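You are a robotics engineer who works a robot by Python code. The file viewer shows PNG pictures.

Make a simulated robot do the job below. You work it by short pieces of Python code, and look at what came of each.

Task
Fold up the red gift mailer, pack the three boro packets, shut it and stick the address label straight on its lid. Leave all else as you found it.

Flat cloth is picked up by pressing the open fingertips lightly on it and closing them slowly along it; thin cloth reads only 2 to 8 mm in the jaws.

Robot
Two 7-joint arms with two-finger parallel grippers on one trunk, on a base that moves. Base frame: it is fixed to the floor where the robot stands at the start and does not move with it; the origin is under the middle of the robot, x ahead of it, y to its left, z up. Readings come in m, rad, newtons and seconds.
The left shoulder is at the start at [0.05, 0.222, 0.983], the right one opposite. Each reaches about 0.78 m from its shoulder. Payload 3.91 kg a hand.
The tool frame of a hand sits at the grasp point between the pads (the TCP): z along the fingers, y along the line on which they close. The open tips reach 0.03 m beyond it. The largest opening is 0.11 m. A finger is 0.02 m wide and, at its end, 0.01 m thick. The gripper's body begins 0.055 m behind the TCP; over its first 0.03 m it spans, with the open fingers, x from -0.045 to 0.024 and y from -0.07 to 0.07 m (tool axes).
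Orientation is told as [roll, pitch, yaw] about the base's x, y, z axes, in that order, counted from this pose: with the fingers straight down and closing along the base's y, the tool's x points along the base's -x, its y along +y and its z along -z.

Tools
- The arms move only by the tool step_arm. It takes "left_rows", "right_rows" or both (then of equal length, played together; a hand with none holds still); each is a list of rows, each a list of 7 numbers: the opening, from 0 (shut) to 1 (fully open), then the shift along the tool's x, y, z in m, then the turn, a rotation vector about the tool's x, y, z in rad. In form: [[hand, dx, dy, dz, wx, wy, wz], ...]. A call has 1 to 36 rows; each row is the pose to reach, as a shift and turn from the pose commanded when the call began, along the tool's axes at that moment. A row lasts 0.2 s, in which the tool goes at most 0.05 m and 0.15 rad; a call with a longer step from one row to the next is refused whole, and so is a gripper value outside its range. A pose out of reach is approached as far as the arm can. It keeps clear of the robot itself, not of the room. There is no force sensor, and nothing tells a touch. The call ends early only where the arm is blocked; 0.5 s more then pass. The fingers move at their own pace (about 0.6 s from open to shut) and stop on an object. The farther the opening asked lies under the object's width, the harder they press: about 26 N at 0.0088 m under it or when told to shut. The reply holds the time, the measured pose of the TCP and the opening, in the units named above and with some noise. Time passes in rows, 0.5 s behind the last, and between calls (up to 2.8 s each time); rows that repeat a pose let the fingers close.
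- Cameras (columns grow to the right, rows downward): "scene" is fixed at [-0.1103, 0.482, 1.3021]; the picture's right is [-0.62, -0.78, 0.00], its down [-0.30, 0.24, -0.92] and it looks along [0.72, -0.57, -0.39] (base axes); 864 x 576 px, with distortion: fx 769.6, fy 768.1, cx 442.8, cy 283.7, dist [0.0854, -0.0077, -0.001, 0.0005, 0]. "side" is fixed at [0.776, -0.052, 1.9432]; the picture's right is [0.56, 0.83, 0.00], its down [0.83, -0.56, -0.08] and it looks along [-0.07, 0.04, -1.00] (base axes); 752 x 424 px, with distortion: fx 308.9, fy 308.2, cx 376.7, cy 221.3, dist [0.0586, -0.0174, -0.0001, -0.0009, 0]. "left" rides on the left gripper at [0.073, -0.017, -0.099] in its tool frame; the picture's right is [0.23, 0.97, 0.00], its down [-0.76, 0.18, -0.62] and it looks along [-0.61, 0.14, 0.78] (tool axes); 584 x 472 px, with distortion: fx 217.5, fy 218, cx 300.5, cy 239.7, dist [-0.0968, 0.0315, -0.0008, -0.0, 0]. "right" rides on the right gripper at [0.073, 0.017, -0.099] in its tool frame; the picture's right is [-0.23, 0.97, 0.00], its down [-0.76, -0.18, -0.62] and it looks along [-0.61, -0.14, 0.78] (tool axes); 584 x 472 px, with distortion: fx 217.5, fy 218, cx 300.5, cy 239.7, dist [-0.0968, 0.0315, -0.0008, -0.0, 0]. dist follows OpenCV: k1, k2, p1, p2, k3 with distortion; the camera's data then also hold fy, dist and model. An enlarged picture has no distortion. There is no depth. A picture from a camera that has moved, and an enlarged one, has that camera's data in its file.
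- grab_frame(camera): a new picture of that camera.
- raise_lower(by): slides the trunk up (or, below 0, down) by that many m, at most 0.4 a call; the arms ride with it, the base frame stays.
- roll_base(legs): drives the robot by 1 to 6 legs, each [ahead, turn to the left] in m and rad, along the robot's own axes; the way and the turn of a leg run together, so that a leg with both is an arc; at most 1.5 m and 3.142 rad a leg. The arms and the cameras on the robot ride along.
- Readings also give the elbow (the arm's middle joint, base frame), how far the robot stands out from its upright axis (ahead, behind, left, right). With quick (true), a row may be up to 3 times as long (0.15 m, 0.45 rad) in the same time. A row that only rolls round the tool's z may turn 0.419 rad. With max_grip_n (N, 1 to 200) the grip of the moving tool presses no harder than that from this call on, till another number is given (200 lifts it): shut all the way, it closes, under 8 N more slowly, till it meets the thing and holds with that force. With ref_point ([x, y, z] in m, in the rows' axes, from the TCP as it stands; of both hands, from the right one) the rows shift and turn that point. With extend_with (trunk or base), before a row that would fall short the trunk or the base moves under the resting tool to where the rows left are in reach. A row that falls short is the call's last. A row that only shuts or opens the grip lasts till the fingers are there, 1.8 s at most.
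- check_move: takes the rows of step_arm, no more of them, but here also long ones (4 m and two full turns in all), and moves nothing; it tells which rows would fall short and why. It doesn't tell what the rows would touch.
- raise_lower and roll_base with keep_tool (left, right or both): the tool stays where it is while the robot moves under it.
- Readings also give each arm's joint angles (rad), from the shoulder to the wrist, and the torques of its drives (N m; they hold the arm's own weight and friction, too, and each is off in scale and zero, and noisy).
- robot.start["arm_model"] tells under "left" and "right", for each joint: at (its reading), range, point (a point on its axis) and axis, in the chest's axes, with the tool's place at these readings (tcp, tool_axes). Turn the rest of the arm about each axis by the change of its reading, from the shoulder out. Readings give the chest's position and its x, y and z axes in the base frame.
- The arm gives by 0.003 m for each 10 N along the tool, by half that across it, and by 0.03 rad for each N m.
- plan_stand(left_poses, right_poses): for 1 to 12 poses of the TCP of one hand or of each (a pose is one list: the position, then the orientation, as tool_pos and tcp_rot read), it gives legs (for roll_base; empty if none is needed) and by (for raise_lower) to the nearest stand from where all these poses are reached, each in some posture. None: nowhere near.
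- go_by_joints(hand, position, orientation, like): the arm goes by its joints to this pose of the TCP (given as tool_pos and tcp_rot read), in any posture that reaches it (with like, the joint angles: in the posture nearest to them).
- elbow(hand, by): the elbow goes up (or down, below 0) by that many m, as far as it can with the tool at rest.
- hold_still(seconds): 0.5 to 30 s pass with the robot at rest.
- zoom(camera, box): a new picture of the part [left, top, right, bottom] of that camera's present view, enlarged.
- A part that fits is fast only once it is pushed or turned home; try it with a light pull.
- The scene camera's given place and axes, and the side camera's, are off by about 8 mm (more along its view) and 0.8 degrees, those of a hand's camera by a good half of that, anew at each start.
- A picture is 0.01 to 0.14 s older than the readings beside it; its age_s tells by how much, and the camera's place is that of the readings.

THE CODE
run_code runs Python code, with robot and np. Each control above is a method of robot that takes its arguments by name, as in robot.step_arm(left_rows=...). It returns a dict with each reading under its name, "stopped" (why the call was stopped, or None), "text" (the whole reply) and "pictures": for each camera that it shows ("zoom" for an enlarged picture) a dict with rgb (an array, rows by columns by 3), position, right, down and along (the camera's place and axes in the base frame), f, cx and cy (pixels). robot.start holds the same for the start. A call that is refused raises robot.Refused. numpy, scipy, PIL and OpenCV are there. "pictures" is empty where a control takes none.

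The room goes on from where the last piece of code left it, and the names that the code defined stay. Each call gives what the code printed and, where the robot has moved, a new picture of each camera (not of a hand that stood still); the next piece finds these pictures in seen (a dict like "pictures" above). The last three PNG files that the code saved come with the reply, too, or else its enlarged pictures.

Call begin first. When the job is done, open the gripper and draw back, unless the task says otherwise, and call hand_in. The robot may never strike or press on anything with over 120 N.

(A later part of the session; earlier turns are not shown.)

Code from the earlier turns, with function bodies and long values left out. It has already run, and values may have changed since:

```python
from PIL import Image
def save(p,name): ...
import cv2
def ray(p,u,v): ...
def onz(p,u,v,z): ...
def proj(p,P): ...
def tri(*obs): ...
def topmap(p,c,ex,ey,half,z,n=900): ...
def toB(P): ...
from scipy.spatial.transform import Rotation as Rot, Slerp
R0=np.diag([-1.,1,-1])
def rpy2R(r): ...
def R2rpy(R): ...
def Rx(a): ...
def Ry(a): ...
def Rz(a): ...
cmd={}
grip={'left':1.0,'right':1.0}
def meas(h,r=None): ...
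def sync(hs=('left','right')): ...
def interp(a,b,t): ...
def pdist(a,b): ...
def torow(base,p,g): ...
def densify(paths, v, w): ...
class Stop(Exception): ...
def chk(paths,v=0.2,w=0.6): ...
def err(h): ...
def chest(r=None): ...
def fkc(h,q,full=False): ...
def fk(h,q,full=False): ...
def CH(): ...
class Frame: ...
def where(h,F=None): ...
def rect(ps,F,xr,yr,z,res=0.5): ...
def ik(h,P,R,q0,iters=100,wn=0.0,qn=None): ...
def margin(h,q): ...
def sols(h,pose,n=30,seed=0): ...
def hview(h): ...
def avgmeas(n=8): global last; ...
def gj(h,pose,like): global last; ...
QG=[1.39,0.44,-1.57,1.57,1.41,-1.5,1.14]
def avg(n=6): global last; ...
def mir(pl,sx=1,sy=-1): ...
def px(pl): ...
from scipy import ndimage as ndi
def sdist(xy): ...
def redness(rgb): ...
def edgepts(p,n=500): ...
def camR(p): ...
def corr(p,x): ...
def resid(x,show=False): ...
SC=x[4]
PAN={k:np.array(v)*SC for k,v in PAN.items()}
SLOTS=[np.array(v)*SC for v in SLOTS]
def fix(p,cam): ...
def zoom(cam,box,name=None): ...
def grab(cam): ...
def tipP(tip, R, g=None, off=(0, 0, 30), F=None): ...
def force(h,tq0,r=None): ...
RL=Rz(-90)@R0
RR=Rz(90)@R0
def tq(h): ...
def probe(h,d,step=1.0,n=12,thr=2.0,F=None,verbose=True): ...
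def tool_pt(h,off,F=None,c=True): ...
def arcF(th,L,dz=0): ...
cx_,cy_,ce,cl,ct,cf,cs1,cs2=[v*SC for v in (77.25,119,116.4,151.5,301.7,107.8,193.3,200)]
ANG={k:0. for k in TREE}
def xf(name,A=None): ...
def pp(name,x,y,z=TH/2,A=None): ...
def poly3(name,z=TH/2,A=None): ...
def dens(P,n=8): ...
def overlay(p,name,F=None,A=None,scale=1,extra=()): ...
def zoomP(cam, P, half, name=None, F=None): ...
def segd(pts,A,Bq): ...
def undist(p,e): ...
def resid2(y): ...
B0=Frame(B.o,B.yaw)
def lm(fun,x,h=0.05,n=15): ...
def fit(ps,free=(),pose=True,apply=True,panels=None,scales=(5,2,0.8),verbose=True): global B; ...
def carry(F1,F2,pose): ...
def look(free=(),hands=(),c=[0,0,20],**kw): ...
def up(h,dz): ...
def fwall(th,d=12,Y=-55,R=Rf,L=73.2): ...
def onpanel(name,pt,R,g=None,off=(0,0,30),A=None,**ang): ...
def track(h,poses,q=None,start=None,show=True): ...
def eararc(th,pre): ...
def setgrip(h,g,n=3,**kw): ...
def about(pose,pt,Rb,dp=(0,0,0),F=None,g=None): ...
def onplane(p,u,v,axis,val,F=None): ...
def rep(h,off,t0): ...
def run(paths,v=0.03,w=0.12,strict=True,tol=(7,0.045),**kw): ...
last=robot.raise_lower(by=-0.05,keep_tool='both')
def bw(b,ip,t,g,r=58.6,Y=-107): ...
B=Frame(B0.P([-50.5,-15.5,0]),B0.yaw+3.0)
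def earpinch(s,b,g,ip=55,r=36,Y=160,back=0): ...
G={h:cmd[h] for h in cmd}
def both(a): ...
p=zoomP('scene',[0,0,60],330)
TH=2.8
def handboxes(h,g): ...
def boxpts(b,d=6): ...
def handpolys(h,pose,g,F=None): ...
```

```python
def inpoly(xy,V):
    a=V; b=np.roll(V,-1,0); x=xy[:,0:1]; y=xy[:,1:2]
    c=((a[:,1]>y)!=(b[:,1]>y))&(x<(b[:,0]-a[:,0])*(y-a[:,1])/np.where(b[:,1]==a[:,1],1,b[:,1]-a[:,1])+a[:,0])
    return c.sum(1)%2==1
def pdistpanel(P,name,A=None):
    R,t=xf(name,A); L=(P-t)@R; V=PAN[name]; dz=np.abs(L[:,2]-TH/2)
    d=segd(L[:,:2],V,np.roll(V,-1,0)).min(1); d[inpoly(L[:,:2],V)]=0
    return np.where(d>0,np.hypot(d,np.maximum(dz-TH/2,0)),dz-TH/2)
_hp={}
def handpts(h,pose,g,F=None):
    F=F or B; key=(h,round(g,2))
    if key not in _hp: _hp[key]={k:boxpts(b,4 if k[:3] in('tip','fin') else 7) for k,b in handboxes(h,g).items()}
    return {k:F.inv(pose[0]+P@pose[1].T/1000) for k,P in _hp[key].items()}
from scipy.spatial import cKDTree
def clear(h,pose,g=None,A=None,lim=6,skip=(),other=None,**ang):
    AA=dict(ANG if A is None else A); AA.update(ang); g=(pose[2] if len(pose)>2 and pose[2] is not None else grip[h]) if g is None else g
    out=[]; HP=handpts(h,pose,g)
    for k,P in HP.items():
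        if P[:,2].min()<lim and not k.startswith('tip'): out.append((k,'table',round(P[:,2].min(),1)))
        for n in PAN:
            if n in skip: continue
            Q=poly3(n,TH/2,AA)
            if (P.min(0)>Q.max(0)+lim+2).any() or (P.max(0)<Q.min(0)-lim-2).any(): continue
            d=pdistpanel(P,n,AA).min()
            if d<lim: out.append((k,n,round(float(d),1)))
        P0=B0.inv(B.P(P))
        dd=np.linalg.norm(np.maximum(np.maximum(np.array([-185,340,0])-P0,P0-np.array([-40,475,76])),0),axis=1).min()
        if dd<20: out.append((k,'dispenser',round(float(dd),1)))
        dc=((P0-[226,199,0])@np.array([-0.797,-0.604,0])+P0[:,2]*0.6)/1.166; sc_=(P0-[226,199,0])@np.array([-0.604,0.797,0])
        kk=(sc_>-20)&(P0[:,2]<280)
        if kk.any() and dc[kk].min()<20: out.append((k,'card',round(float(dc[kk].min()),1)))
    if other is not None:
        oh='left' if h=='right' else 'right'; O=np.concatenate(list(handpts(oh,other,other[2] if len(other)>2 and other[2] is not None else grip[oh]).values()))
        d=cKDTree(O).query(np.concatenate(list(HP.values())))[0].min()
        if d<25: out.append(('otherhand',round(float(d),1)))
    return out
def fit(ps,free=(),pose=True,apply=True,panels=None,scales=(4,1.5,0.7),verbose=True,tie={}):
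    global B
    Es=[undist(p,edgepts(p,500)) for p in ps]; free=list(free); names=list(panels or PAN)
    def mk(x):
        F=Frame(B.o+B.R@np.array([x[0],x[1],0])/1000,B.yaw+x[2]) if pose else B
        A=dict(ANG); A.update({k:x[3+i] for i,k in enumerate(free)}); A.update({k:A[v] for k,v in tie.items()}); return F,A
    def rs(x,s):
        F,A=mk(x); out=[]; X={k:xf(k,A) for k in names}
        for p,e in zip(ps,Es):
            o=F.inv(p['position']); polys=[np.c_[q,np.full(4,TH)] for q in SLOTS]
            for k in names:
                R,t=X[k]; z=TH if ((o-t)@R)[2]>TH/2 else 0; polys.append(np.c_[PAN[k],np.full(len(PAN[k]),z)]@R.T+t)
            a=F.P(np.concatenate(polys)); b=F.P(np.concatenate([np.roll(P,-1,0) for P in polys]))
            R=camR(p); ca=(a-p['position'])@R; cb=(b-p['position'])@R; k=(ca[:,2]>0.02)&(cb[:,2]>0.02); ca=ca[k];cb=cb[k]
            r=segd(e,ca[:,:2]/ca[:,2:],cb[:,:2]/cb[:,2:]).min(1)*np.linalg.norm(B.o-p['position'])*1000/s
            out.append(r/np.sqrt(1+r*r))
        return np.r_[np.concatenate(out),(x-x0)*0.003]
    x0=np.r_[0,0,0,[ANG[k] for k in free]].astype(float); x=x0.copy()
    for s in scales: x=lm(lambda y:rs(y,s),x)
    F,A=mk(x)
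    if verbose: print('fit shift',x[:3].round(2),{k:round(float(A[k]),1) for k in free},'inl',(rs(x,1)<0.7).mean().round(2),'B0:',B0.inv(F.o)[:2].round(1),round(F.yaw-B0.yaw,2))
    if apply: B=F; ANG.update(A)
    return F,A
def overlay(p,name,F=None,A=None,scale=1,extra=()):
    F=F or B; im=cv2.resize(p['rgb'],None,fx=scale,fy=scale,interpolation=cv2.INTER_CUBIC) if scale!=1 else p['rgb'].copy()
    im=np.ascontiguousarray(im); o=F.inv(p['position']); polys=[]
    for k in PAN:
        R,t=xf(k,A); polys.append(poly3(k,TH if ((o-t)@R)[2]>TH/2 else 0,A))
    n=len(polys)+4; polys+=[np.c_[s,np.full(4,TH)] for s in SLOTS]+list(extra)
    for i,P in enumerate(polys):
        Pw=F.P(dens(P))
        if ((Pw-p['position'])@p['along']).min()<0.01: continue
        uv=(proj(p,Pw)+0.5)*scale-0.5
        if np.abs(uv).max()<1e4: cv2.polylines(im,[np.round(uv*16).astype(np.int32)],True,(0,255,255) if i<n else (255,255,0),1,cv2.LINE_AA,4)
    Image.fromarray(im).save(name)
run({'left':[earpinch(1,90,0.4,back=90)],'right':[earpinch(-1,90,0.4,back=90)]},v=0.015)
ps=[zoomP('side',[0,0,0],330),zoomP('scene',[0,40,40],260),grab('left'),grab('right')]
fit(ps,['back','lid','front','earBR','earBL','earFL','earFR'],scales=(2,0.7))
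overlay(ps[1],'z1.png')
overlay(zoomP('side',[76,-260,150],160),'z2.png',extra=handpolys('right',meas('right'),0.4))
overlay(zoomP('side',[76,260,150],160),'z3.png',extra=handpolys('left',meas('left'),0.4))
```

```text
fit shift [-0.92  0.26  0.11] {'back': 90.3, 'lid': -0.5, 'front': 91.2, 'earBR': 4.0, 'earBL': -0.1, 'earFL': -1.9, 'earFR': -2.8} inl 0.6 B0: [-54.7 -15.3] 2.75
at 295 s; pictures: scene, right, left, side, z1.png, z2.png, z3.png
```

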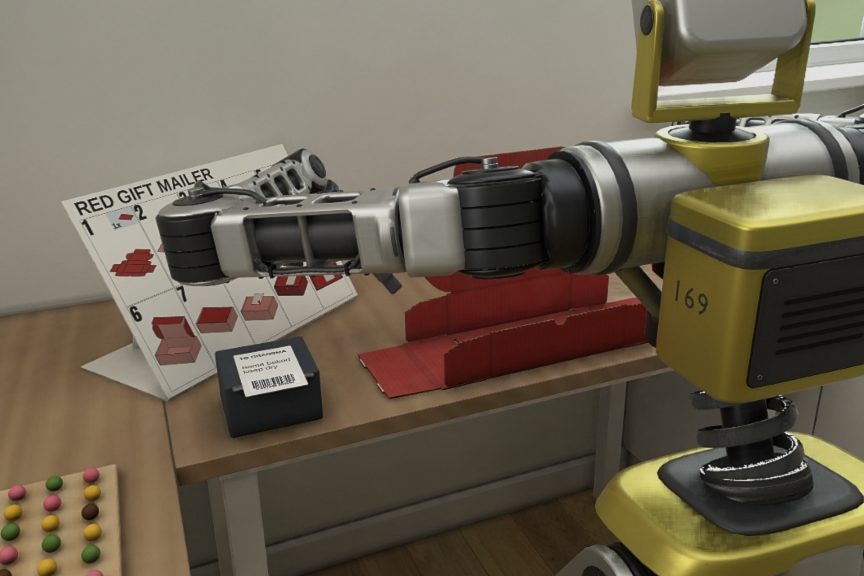

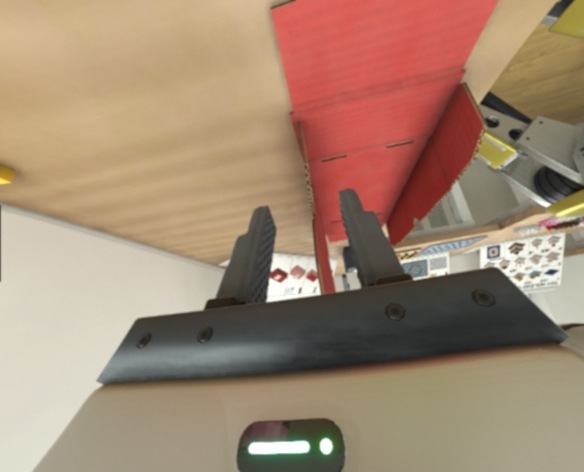

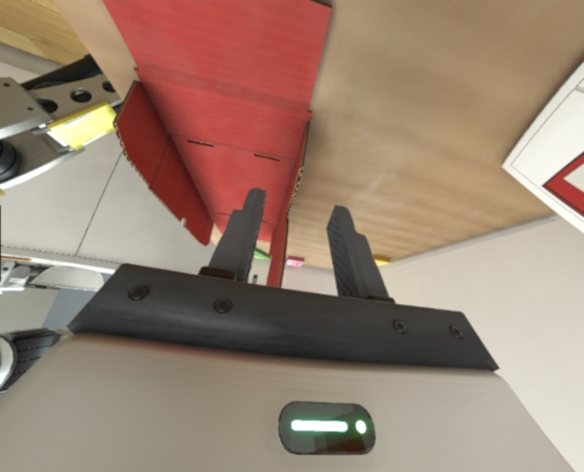

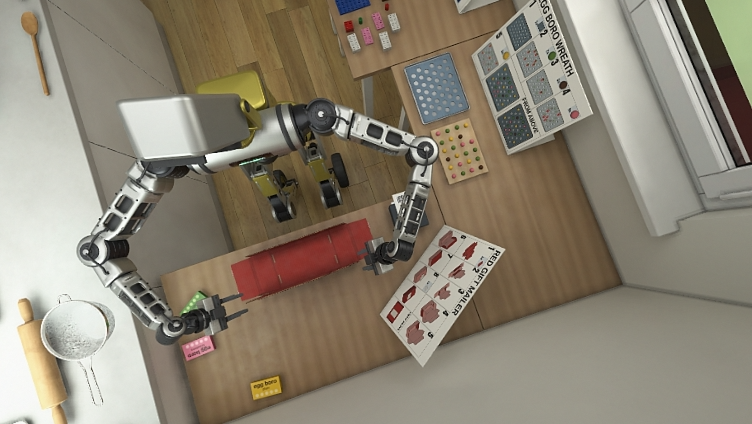

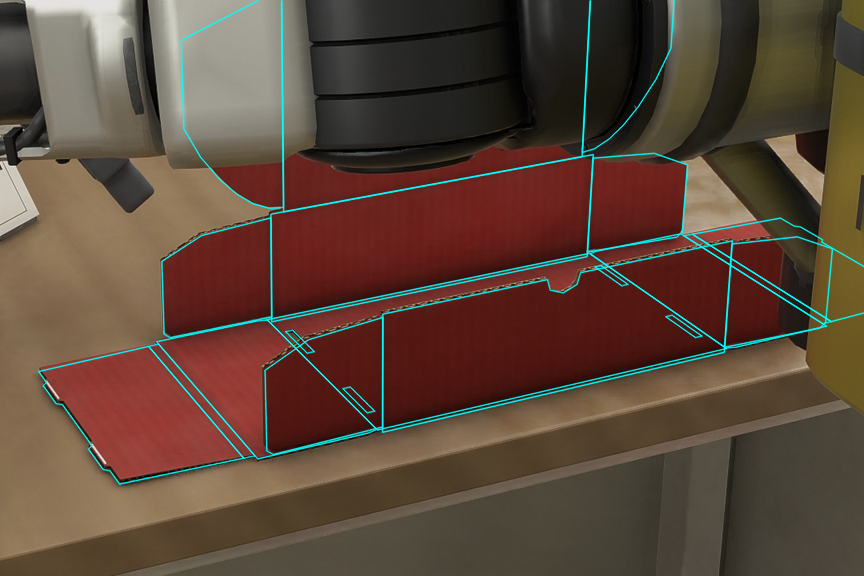

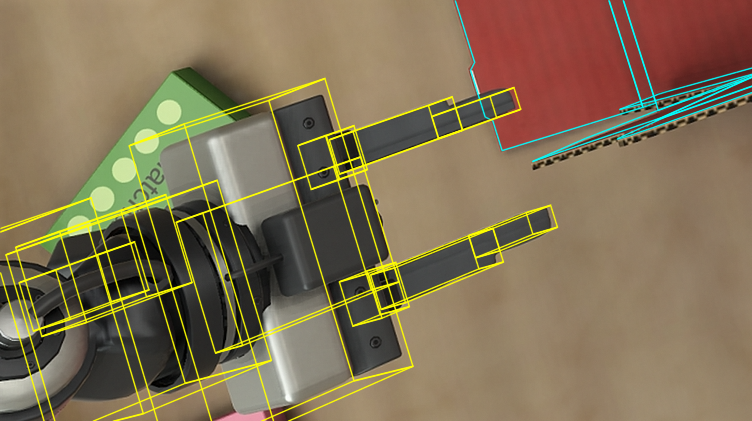

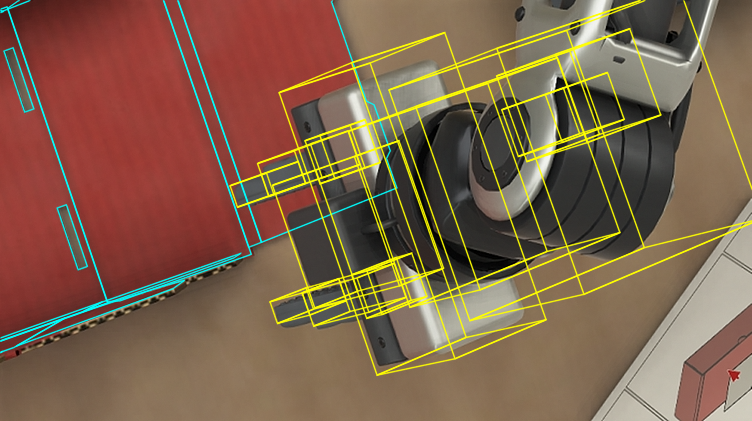

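```python
ANG.update(earFL=0,earFR=0,earBL=0,back=89.5,front=90,lid=0)
def chkpath(h,poses,others=None,angs=None,lim=5,skip=()):
    cur=cmd[h]; g=grip[h]
    for i,t in enumerate(poses):
        if len(t)>2 and t[2] is not None: g=t[2]
        d,a=pdist(cur,t); k=max(1,int(d/0.02),int(a/0.2))
        A0=(angs[i-1] if i else angs[0]) if angs else {}; A1=angs[i] if angs else {}
        bad={}
        for j in range(1,k+1):
            c=clear(h,interp(cur,t,j/k),g,lim=lim,skip=skip,other=others,**{n:A0[n]+(A1[n]-A0[n])*j/k for n in A1})
            for e in c: bad[e[:-1]]=min(bad.get(e[:-1],99),e[-1])
        if bad: print(i,bad)
        cur=t[:2]
Rp=Ry(-50)@R0; print(Rp[:,2])
def lidpush(a): return onpanel('lid',[cl+120,-40,TH],Ry(90)@Rp,0.0,(-10,0,30),lid=a)
pl=[tipP([10,230,150],Rx(-25)@RL,0.0),tipP([-10,150,200],Rz(-40)@R0,0.0),tipP([10,20,200],Ry(-30)@R0,0.0),lidpush(8)]
chkpath('left',pl,earpinch(-1,90,0,Y=150)); print(chk({'left':pl+[lidpush(-16)]}))
run({'right':[earpinch(-1,90,0.4,Y=158)]},v=0.015); setgrip('right',0.0)
run({'left':pl},v=0.025)
tL=tq('left')
for a in (0,-5,-10,-16):
    run({'left':[lidpush(a)]},v=0.005); print(a,force('left',tL).round(1))
ANG['lid']=-16; fit([zoomP('side',[0,0,0],330),grab('right')],['back','lid'],apply=False)
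run({'left':[lidpush(8)]},v=0.006)
ANG['lid']=-5; ps=[zoomP('side',[0,0,0],330),grab('right')]; fit(ps,['back','lid']); overlay(ps[0],'z1.png')
```

```text
[ 0.766   0.     -0.6428]
every row is in reach
0 [ 0.7  0.1 -0.3]
-5 [ 1.3  0.2 -0.7]
-10 [ 0.8  0.4 -0.5]
-16 [-0.1  0.9  0.3]
fit shift [ 1.95  3.49 -2.52] {'back': 87.1, 'lid': -12.2} inl 0.37 B0: [-52.9 -11.7] 0.23
fit shift [ 4.28  3.86 -3.15] {'back': 81.5, 'lid': 8.9} inl 0.48 B0: [-50.6 -11.2] -0.4
at 310 s; pictures: scene, right, left, side, z1.png
```

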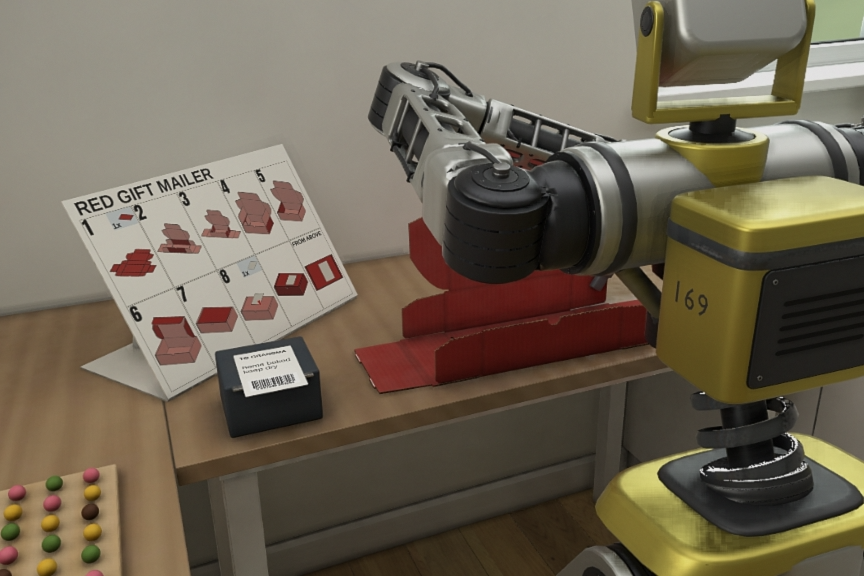

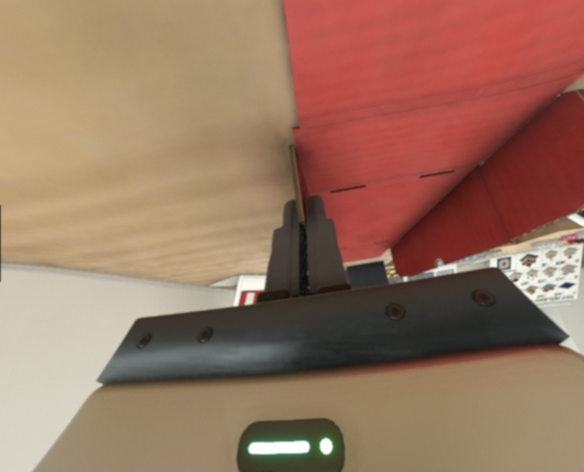

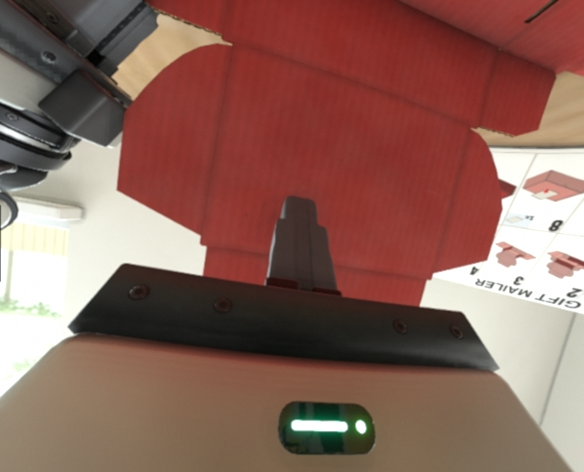

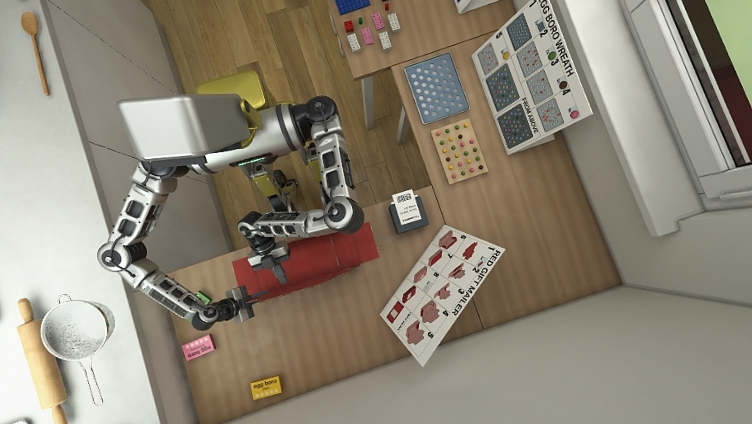

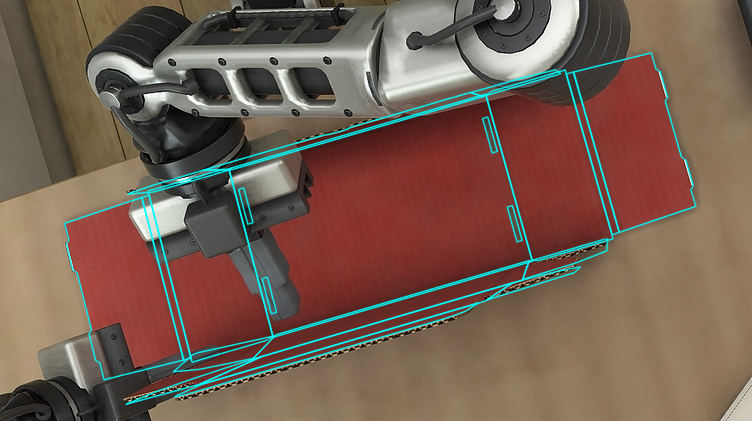

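```python
pl0=grab('left')
setgrip('right',0.4)
run({'left':[tipP([-20,40,200],Ry(-30)@R0,0.0),tipP([-30,170,180],Rx(-15)@Rz(-50)@R0,0.0),tipP([0,210,130],Rx(-30)@RL,0.0)],
     'right':[earpinch(-1,90,0.4,back=50),earpinch(-1,90,0.4,back=100),tipP([0,-230,130],Rx(35)@RR,0.0)]},v=0.025)
ANG.update(back=89,lid=-3)
ps=[zoomP('side',[0,0,0],330),zoomP('scene',[0,40,80],330),grab('left'),grab('right')]
fit(ps,['back','lid','front','earBR','tuck'],scales=(4,2,0.7))
overlay(ps[0],'z1.png');overlay(ps[2],'z2.png',scale=1.5);overlay(ps[3],'z3.png',scale=1.5)
```

```text
fit shift [ 0.91  0.2  -0.2 ] {'back': 89.3, 'lid': -1.2, 'front': 90.4, 'earBR': 2.9, 'tuck': -0.3} inl 0.57 B0: [-49.7 -11. ] -0.6
at 315 s; pictures: scene, right, left, side, z1.png, z2.png, z3.png
```

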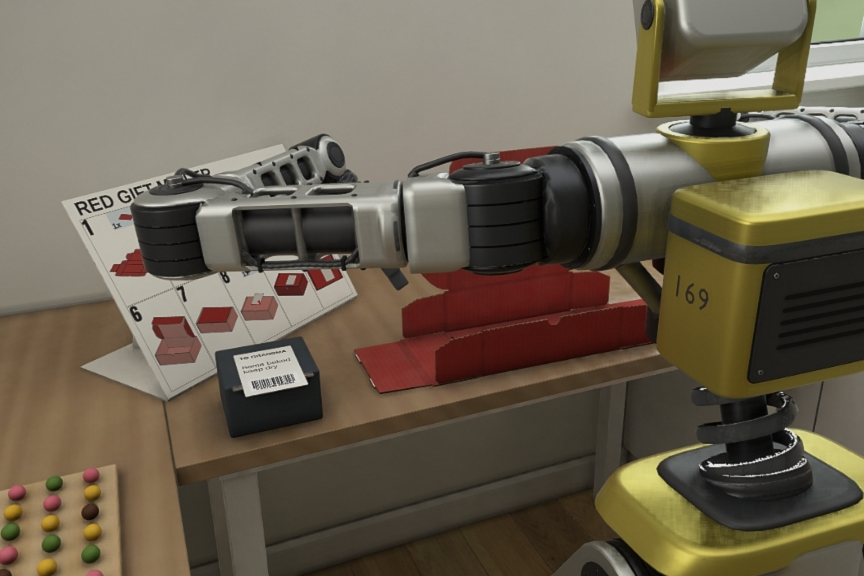

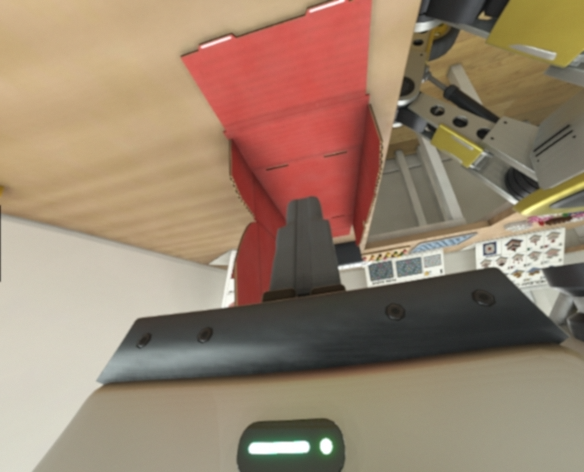

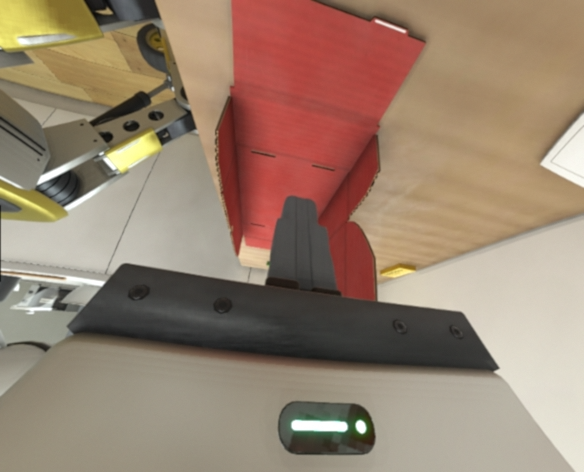

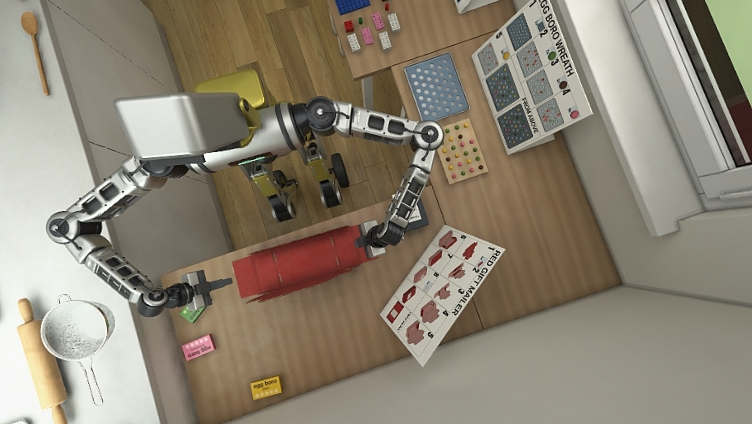

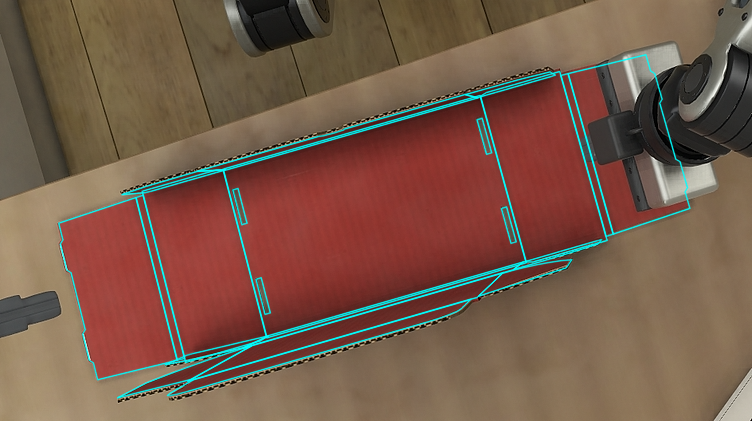

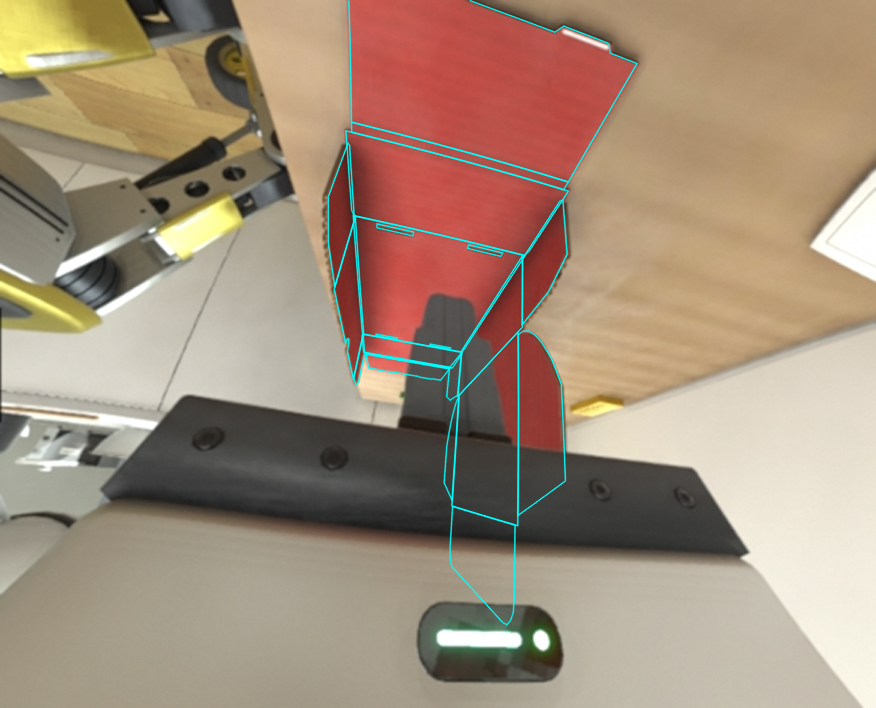

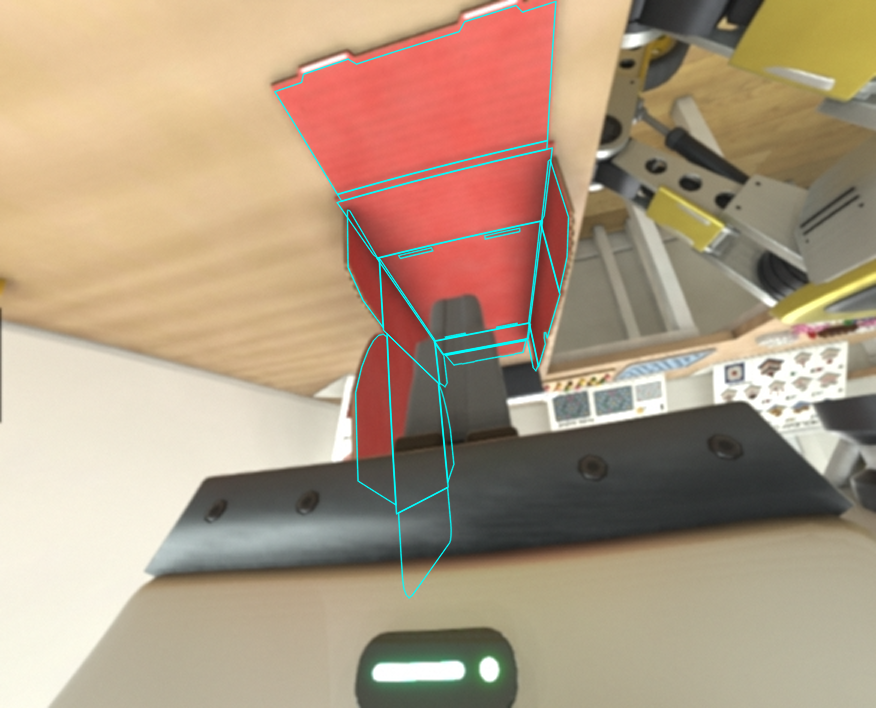

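```python
ANG.update(tuck=0)
run({'right':[B.pose([-60,-270,260],Rz(70)@R0,0.0)]})
gj('right',B.pose([-100,-250,260],Rz(30)@R0),QG); print(last['right_joint angles'])
TIPC=np.array([[x,y,30] for x in(-9.5,9.5) for y in(-9,9)],float)
def lean(v,deg):
    v=np.array(v,float); v/=np.linalg.norm(v); return Rot.from_rotvec(np.cross([0,0,1],v)*np.radians(deg)).as_matrix()
def touch(name,pt,R,side=-1,gap=0,g=0.0,pts=None,**ang):
    # closed fingertips touching the outer (side -1) or inner (+1) face of a panel, tip centre over flat point pt
    A=dict(ANG); A.update(ang); Rp,tp=xf(name,A); n=Rp[:,2]*side; c=Rp@np.array([pt[0],pt[1],0 if side<0 else TH])+tp
    d=(((TIPC if pts is None else pts)-[0,0,30])@R.T@n).min()
    return tipP(c+n*(gap-d),R,g)
def earpose(kind,s,a,gap=0,r=52,z=16):
    nm='ear'+kind+('L' if s>0 else 'R'); fx=-1 if kind=='F' else 1; t=np.radians(a)
    if kind=='F': R=lean([-np.cos(t),s*np.sin(t),0],12)@R0
    else:
        out=np.interp(a,[0,40,70,100,135],[47,45,35,20,14]); fw=np.interp(a,[0,25,45,70,135],[0,8,15,17,17])
        R=Ry(-fw)@Rx(-s*out)@R0
    return touch(nm,[fx*(cx_+z),s*(ce+r)],R,gap=gap,**{nm:a})
def holdfront(s,g): return onpanel('front',[-112,s*60,TH/2],Ry(-90)@(RL if s>0 else RR),g)
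aa=[0,15,30,45,60,75,90,105,120,135]
for kind in 'FB':
    nm='ear'+kind+'R'
    for a in aa: print(kind,a,clear('right',earpose(kind,-1,a),lim=5,other=holdfront(1,0),**{nm:a}))
```

```text
[1.728, 1.21, -1.295, 2.262, 1.894, -1.857, 0.595]
F 0 [('tipp', 'earFR', -0.5), ('tipm', 'earFR', -0.5)]
F 15 [('tipp', 'earFR', -0.7), ('finp', 'earFR', 4.0), ('tipm', 'earFR', 1.8)]
F 30 [('tipp', 'earFR', -0.9), ('finp', 'earFR', 2.6), ('tipm', 'earFR', 4.0)]
F 45 [('tipp', 'earFR', -1.0), ('finp', 'earFR', 1.5)]
F 60 [('tipp', 'earFR', -1.1), ('finp', 'earFR', 0.6)]
F 75 [('tipp', 'earFR', -1.1), ('finp', 'earFR', 0.1)]
F 90 [('tipp', 'earFR', -1.0), ('finp', 'earFR', -0.0)]
F 105 [('tipp', 'earFR', -1.1), ('finp', 'earFR', -0.0)]
F 120 [('tipp', 'earFR', -1.1), ('finp', 'earFR', 0.4)]
F 135 [('tipp', 'earFR', -1.0), ('finp', 'earFR', 1.2)]
B 0 [('tipp', 'earBR', -0.7), ('finp', 'earBR', -0.9), ('tipm', 'earBR', -0.6), ('finm', 'earBR', 0.5)]
B 15 [('tipp', 'earBR', -0.7), ('finp', 'earBR', 1.5), ('tipm', 'earBR', 1.7)]
B 30 [('tipp', 'earBR', -0.9), ('finp', 'earBR', 3.7), ('tipm', 'earBR', 3.7)]
B 45 [('tipp', 'earBR', -1.0)]
B 60 [('tipp', 'earBR', -1.0)]
B 75 [('tipp', 'earBR', -1.0)]
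B 90 [('tipp', 'earBR', -0.9)]
B 105 [('tipp', 'earBR', -1.0)]
B 120 [('tipp', 'earBR', -1.0)]
B 135 [('tipp', 'earBR', -1.0)]
at 322 s; pictures: scene, right, side
```

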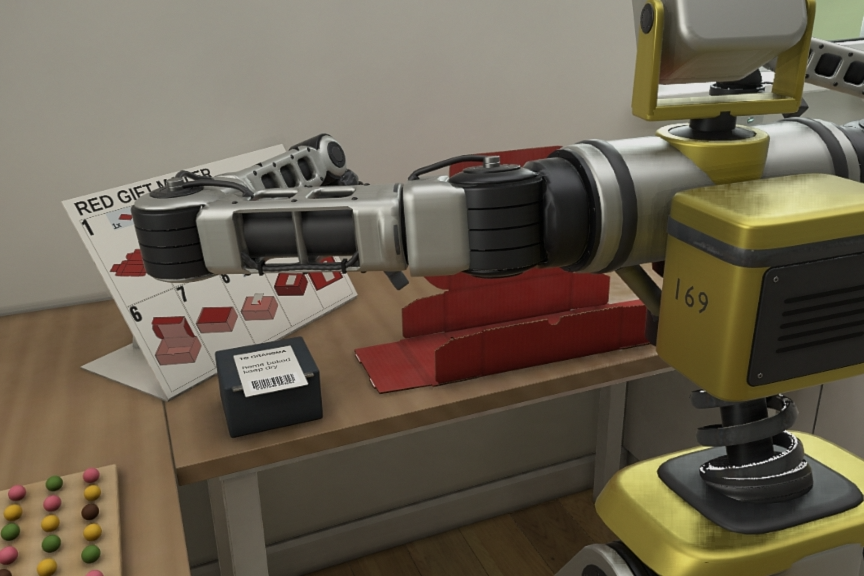

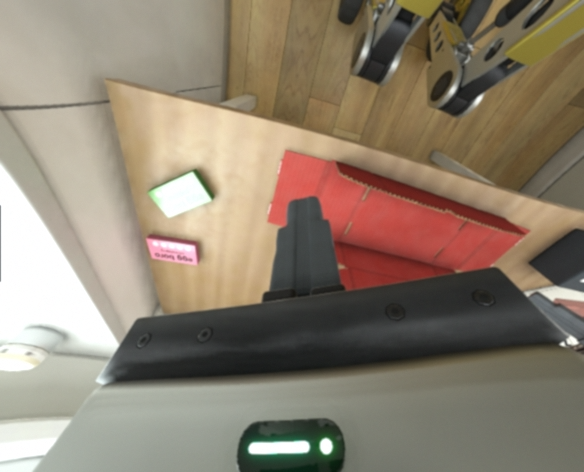

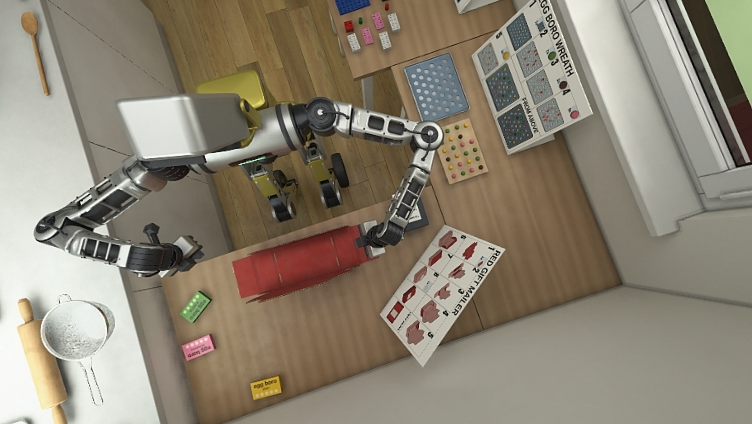

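```python
def above(p,dz,g=None): return (p[0]+[0,0,dz/1000],p[1],p[2] if g is None and len(p)>2 else g)
H=holdfront(1,0.35)
pl=[tipP([-50,150,130],RL,0.35),above(H,70),H]
pr=[above(earpose('F',-1,0,gap=12),90),earpose('F',-1,0,gap=12)]
chkpath('left',pl); chkpath('right',pr,H)
print(chk({'right':pr+[earpose('F',-1,a) for a in aa]}))
run({'left':pl},v=0.02); setgrip('left',0.0); print(last['left_width'])
run({'right':pr},v=0.025)
fit([zoomP('side',[0,0,0],330),zoomP('scene',[0,40,40],300),grab('left'),grab('right')],['front'],scales=(2,0.7))
tR=tq('right')
run({'right':[earpose('F',-1,a) for a in (0,10,20,30,40,50,60,70,80,90,100,110,118,125)]},v=0.006); print(force('right',tR).round(1))
ANG['earFR']=123; ps=[zoomP('side',[0,0,0],330),grab('right'),grab('left')]; fit(ps,['earFR'],pose=False); overlay(ps[1],'z1.png',scale=1.5)
run({'right':[earpose('F',-1,a) for a in (115,105,95,85,75,62)]},v=0.008)
ANG['earFR']=84; ps=[zoomP('side',[0,0,0],330),grab('right'),grab('left')]; fit(ps,['earFR']); overlay(ps[1],'z2.png',scale=1.5); overlay(ps[0],'z3.png')
```

```text
every row is in reach
0.0026
fit shift [ 0.91 -0.47  0.06] {'front': 93.1} inl 0.55 B0: [-48.8 -11.5] -0.54
[ 0.2 -0.9 -6.8]
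fit shift [0. 0. 0.] {'earFR': 124.4} inl 0.15 B0: [-48.8 -11.5] -0.54
fit shift [0.03 0.64 0.16] {'earFR': 87.9} inl 0.48 B0: [-48.7 -10.8] -0.38
at 338 s; pictures: scene, right, left, side, z1.png, z2.png, z3.png
```

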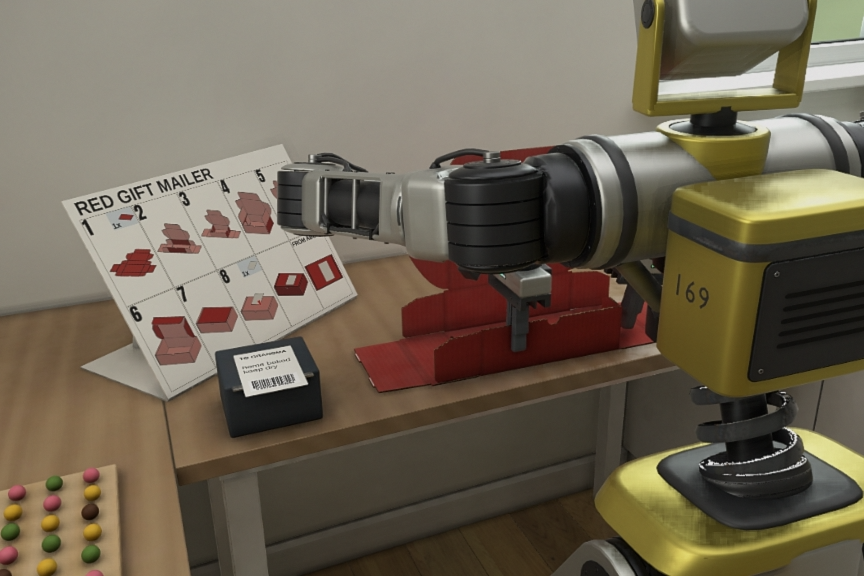

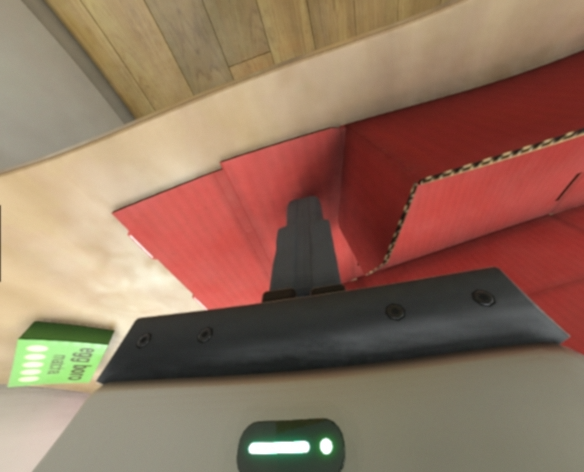

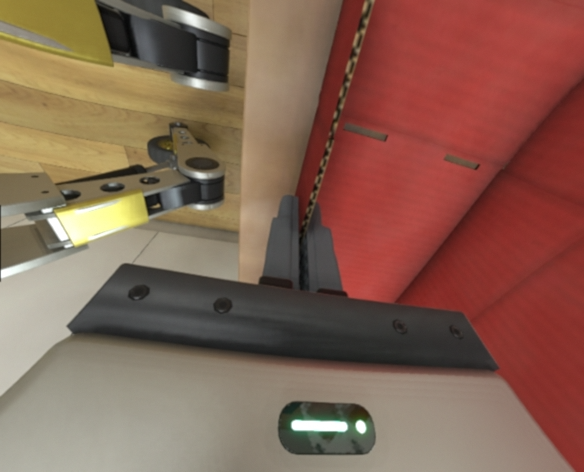

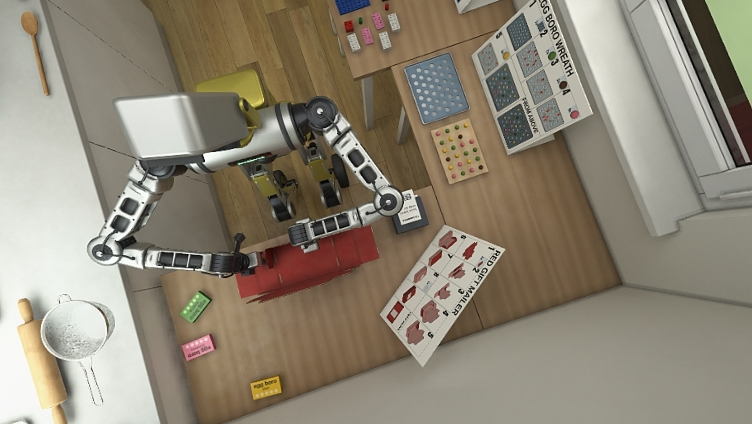

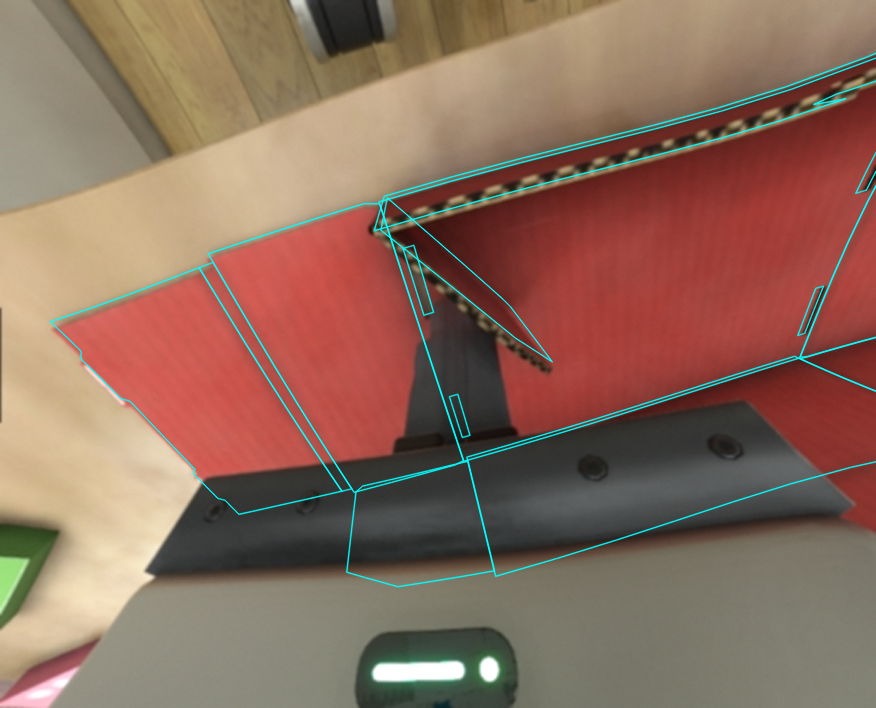

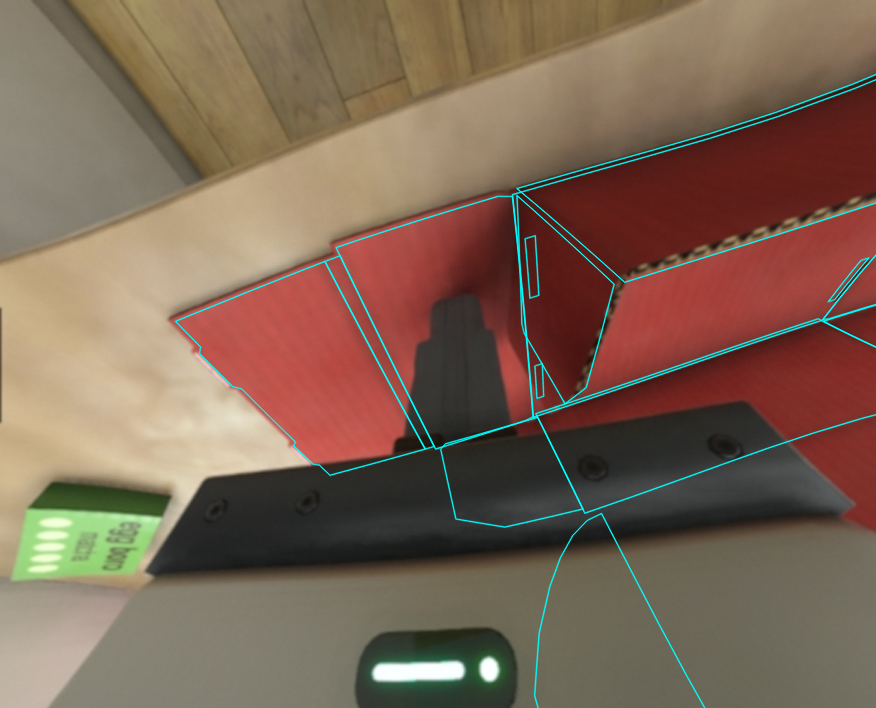

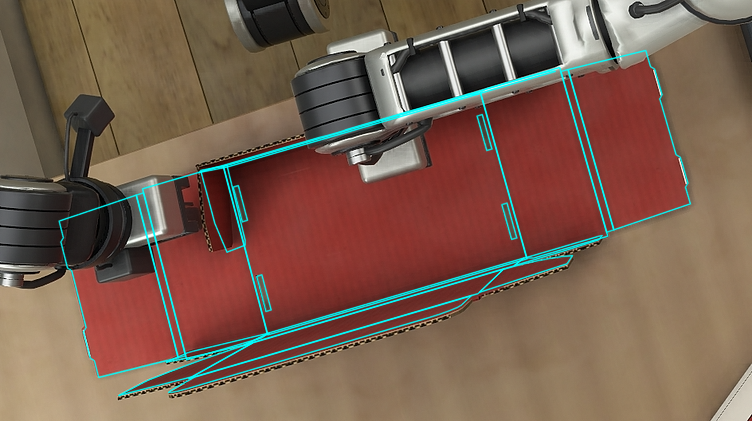

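```python
FLAT=['sideL','sideR','topL','topR','innerL','innerR']
def sidetiles(ys=(-170,0,170),x=0,z=30): return [zoomP('side',[x,y,z],210) for y in ys]
def fitflat(ps,panels=None,**kw): return fit(ps,panels=panels or FLAT,scales=(2,0.7),**kw)
def topview(ps,z,xr,yr,res=0.33,name='m.png',xs=(),ys=(),F=None):
    im=np.ascontiguousarray(rect(ps,F or B,xr,yr,z,res))
    for x in xs:
        r=int(round((xr[1]-x)/res))
        for c in range(0,im.shape[1],16): im[r,c:c+5]=(0,255,255)
    for y in ys:
        c=int(round((yr[1]-y)/res))
        for r in range(0,im.shape[0],16): im[r:r+5,c]=(0,255,255)
    Image.fromarray(im).save(name); return im
ANG['front']=89.5
T=sidetiles(); fitflat(T)
topview(T,2.8,(-100,100),(-290,290),0.5,'m0.png',xs=(-cx_,cx_),ys=(-cy_,cy_))
im=topview(T,72,(-100,100),(-200,200),0.33,'m1.png',xs=(-cx_,cx_),ys=(-ce,ce))
```

```text
fit shift [-0.35 -0.09 -0.27] {} inl 0.36 B0: [-49.1 -10.9] -0.65
at 338 s; pictures: m0.png, m1.png
```

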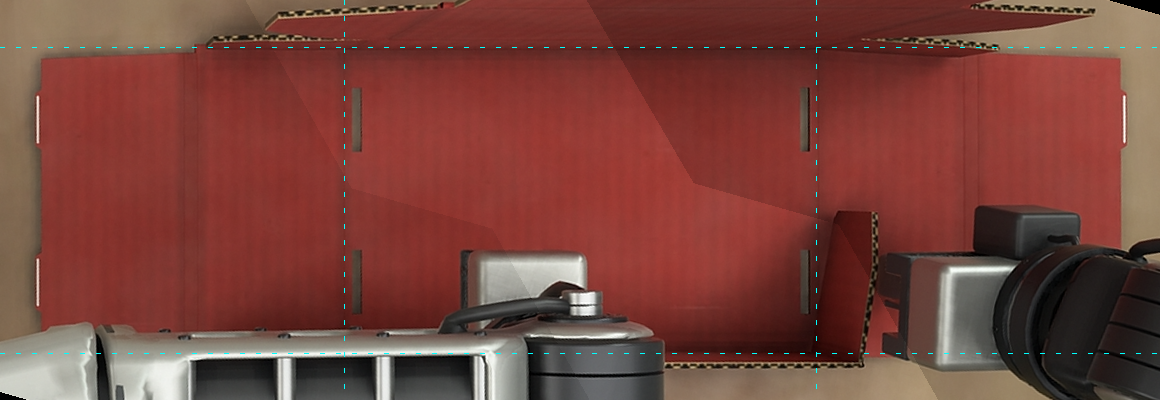

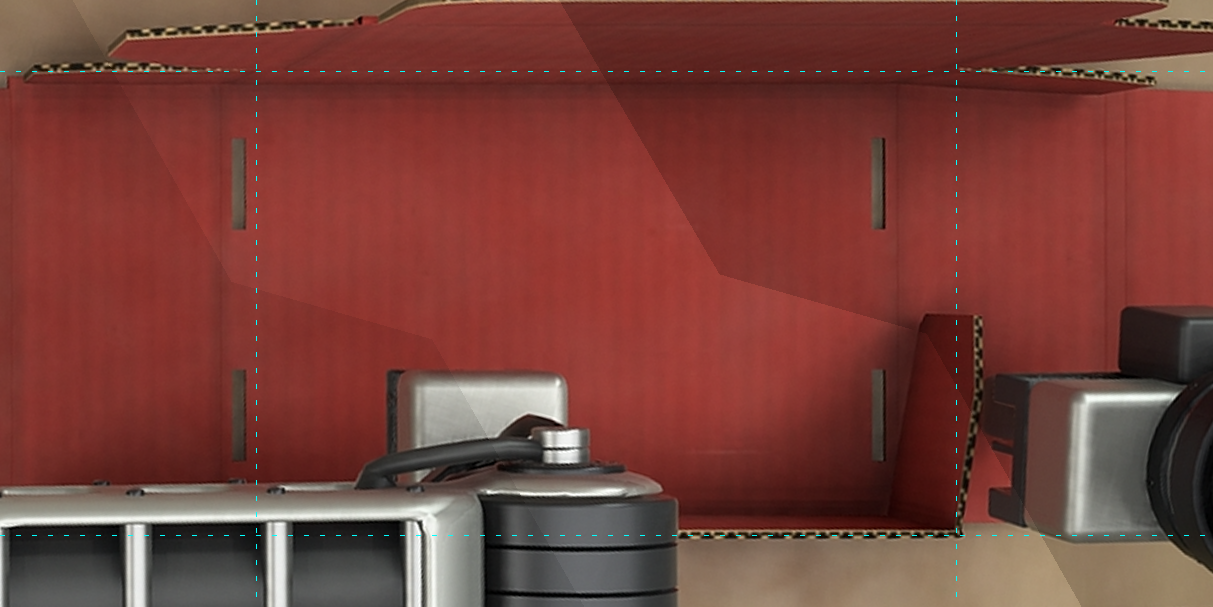

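```python
EDGE={'front':[((-151*SC,110),(-151*SC,15)),((-151*SC,-110),(-151*SC,-15))],'tuck':[((369*SC,80),(369*SC,-80))]}
for s,n in ((1,'L'),(-1,'R')):
    EDGE['earF'+n]=[((-148.8*SC,s*120*SC),(-145.8*SC,s*162*SC)),((-145.8*SC,s*162.5*SC),(-134*SC,s*188*SC))]
    EDGE['earB'+n]=[tuple((-x,y) for x,y in e) for e in EDGE['earF'+n]]
    EDGE['flap'+n]=[((294*SC,s*110.6*SC),(273*SC,s*170*SC))]
def edgescore(ps,name,A):
    R,t=xf(name,A); tot=[]
    for a,b in EDGE[name]:
        n=int(np.hypot(a[0]-b[0],a[1]-b[1])/0.5); L=np.c_[np.linspace(a,b,n),np.full(n,TH/2)]; Pw=B.P(L@R.T+t); best=np.zeros(n)
        for p in ps:
            uv=proj(p,Pw); H,Wd=p['rgb'].shape[:2]; ok=(uv[:,0]>0)&(uv[:,1]>0)&(uv[:,0]<Wd-1)&(uv[:,1]<H-1)
            if 'g' not in p: p['g']=p['rgb'][...,1].astype(np.float32)
            v=ndi.map_coordinates(p['g'],[uv[:,1],uv[:,0]],order=1,mode='nearest'); hp=np.minimum(np.abs(v-ndi.gaussian_filter1d(v,5)),40)*ok
            best=np.maximum(best,hp)
        tot.append(best)
    return np.concatenate(tot).mean()
def scan(ps,name,joint=None,span=15,step=0.25,apply=True):
    joint=joint or name; aa=ANG[joint]+np.arange(-span,span+1e-6,step); sc=np.array([edgescore(ps,name,{**ANG,joint:a}) for a in aa])
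    sc=ndi.gaussian_filter1d(sc,2); j=sc.argmax(); k=sc>(sc.max()+np.median(sc))/2; lab,_=ndi.label(k); k=lab==lab[j]; a=float((aa[k]*sc[k]).sum()/sc[k].sum())
    print(joint,round(a,1),'score',sc.max().round(1),'/',np.median(sc).round(1))
    if apply: ANG[joint]=a
    return a
scan(T,'front',span=6); scan(T,'earFR'); scan(T,'earBR')
run({'right':[earpose('F',-1,a) for a in (70,80,90,100,110,118,125,130,135)]},v=0.006)
run({'right':[earpose('F',-1,a) for a in (125,115,105,95,85,75,62)]},v=0.008)
T=sidetiles(); fitflat(T); ANG['earFR']=90; scan(T,'front',span=6); scan(T,'earFR')
im=topview(T,72,(-100,100),(-200,200),0.33,'m1.png',xs=(-cx_,cx_),ys=(-ce,ce))
```

```text
front 90.2 score 17.1 / 6.8
earFR 79.5 score 18.7 / 1.7
earBR 1.8 score 21.3 / 1.8
fit shift [-0.11 -0.07 -0.05] {} inl 0.36 B0: [-49.2 -11. ] -0.7
front 90.2 score 17.0 / 6.8
earFR 89.0 score 20.5 / 2.5
at 344 s; pictures: scene, side, m1.png
```

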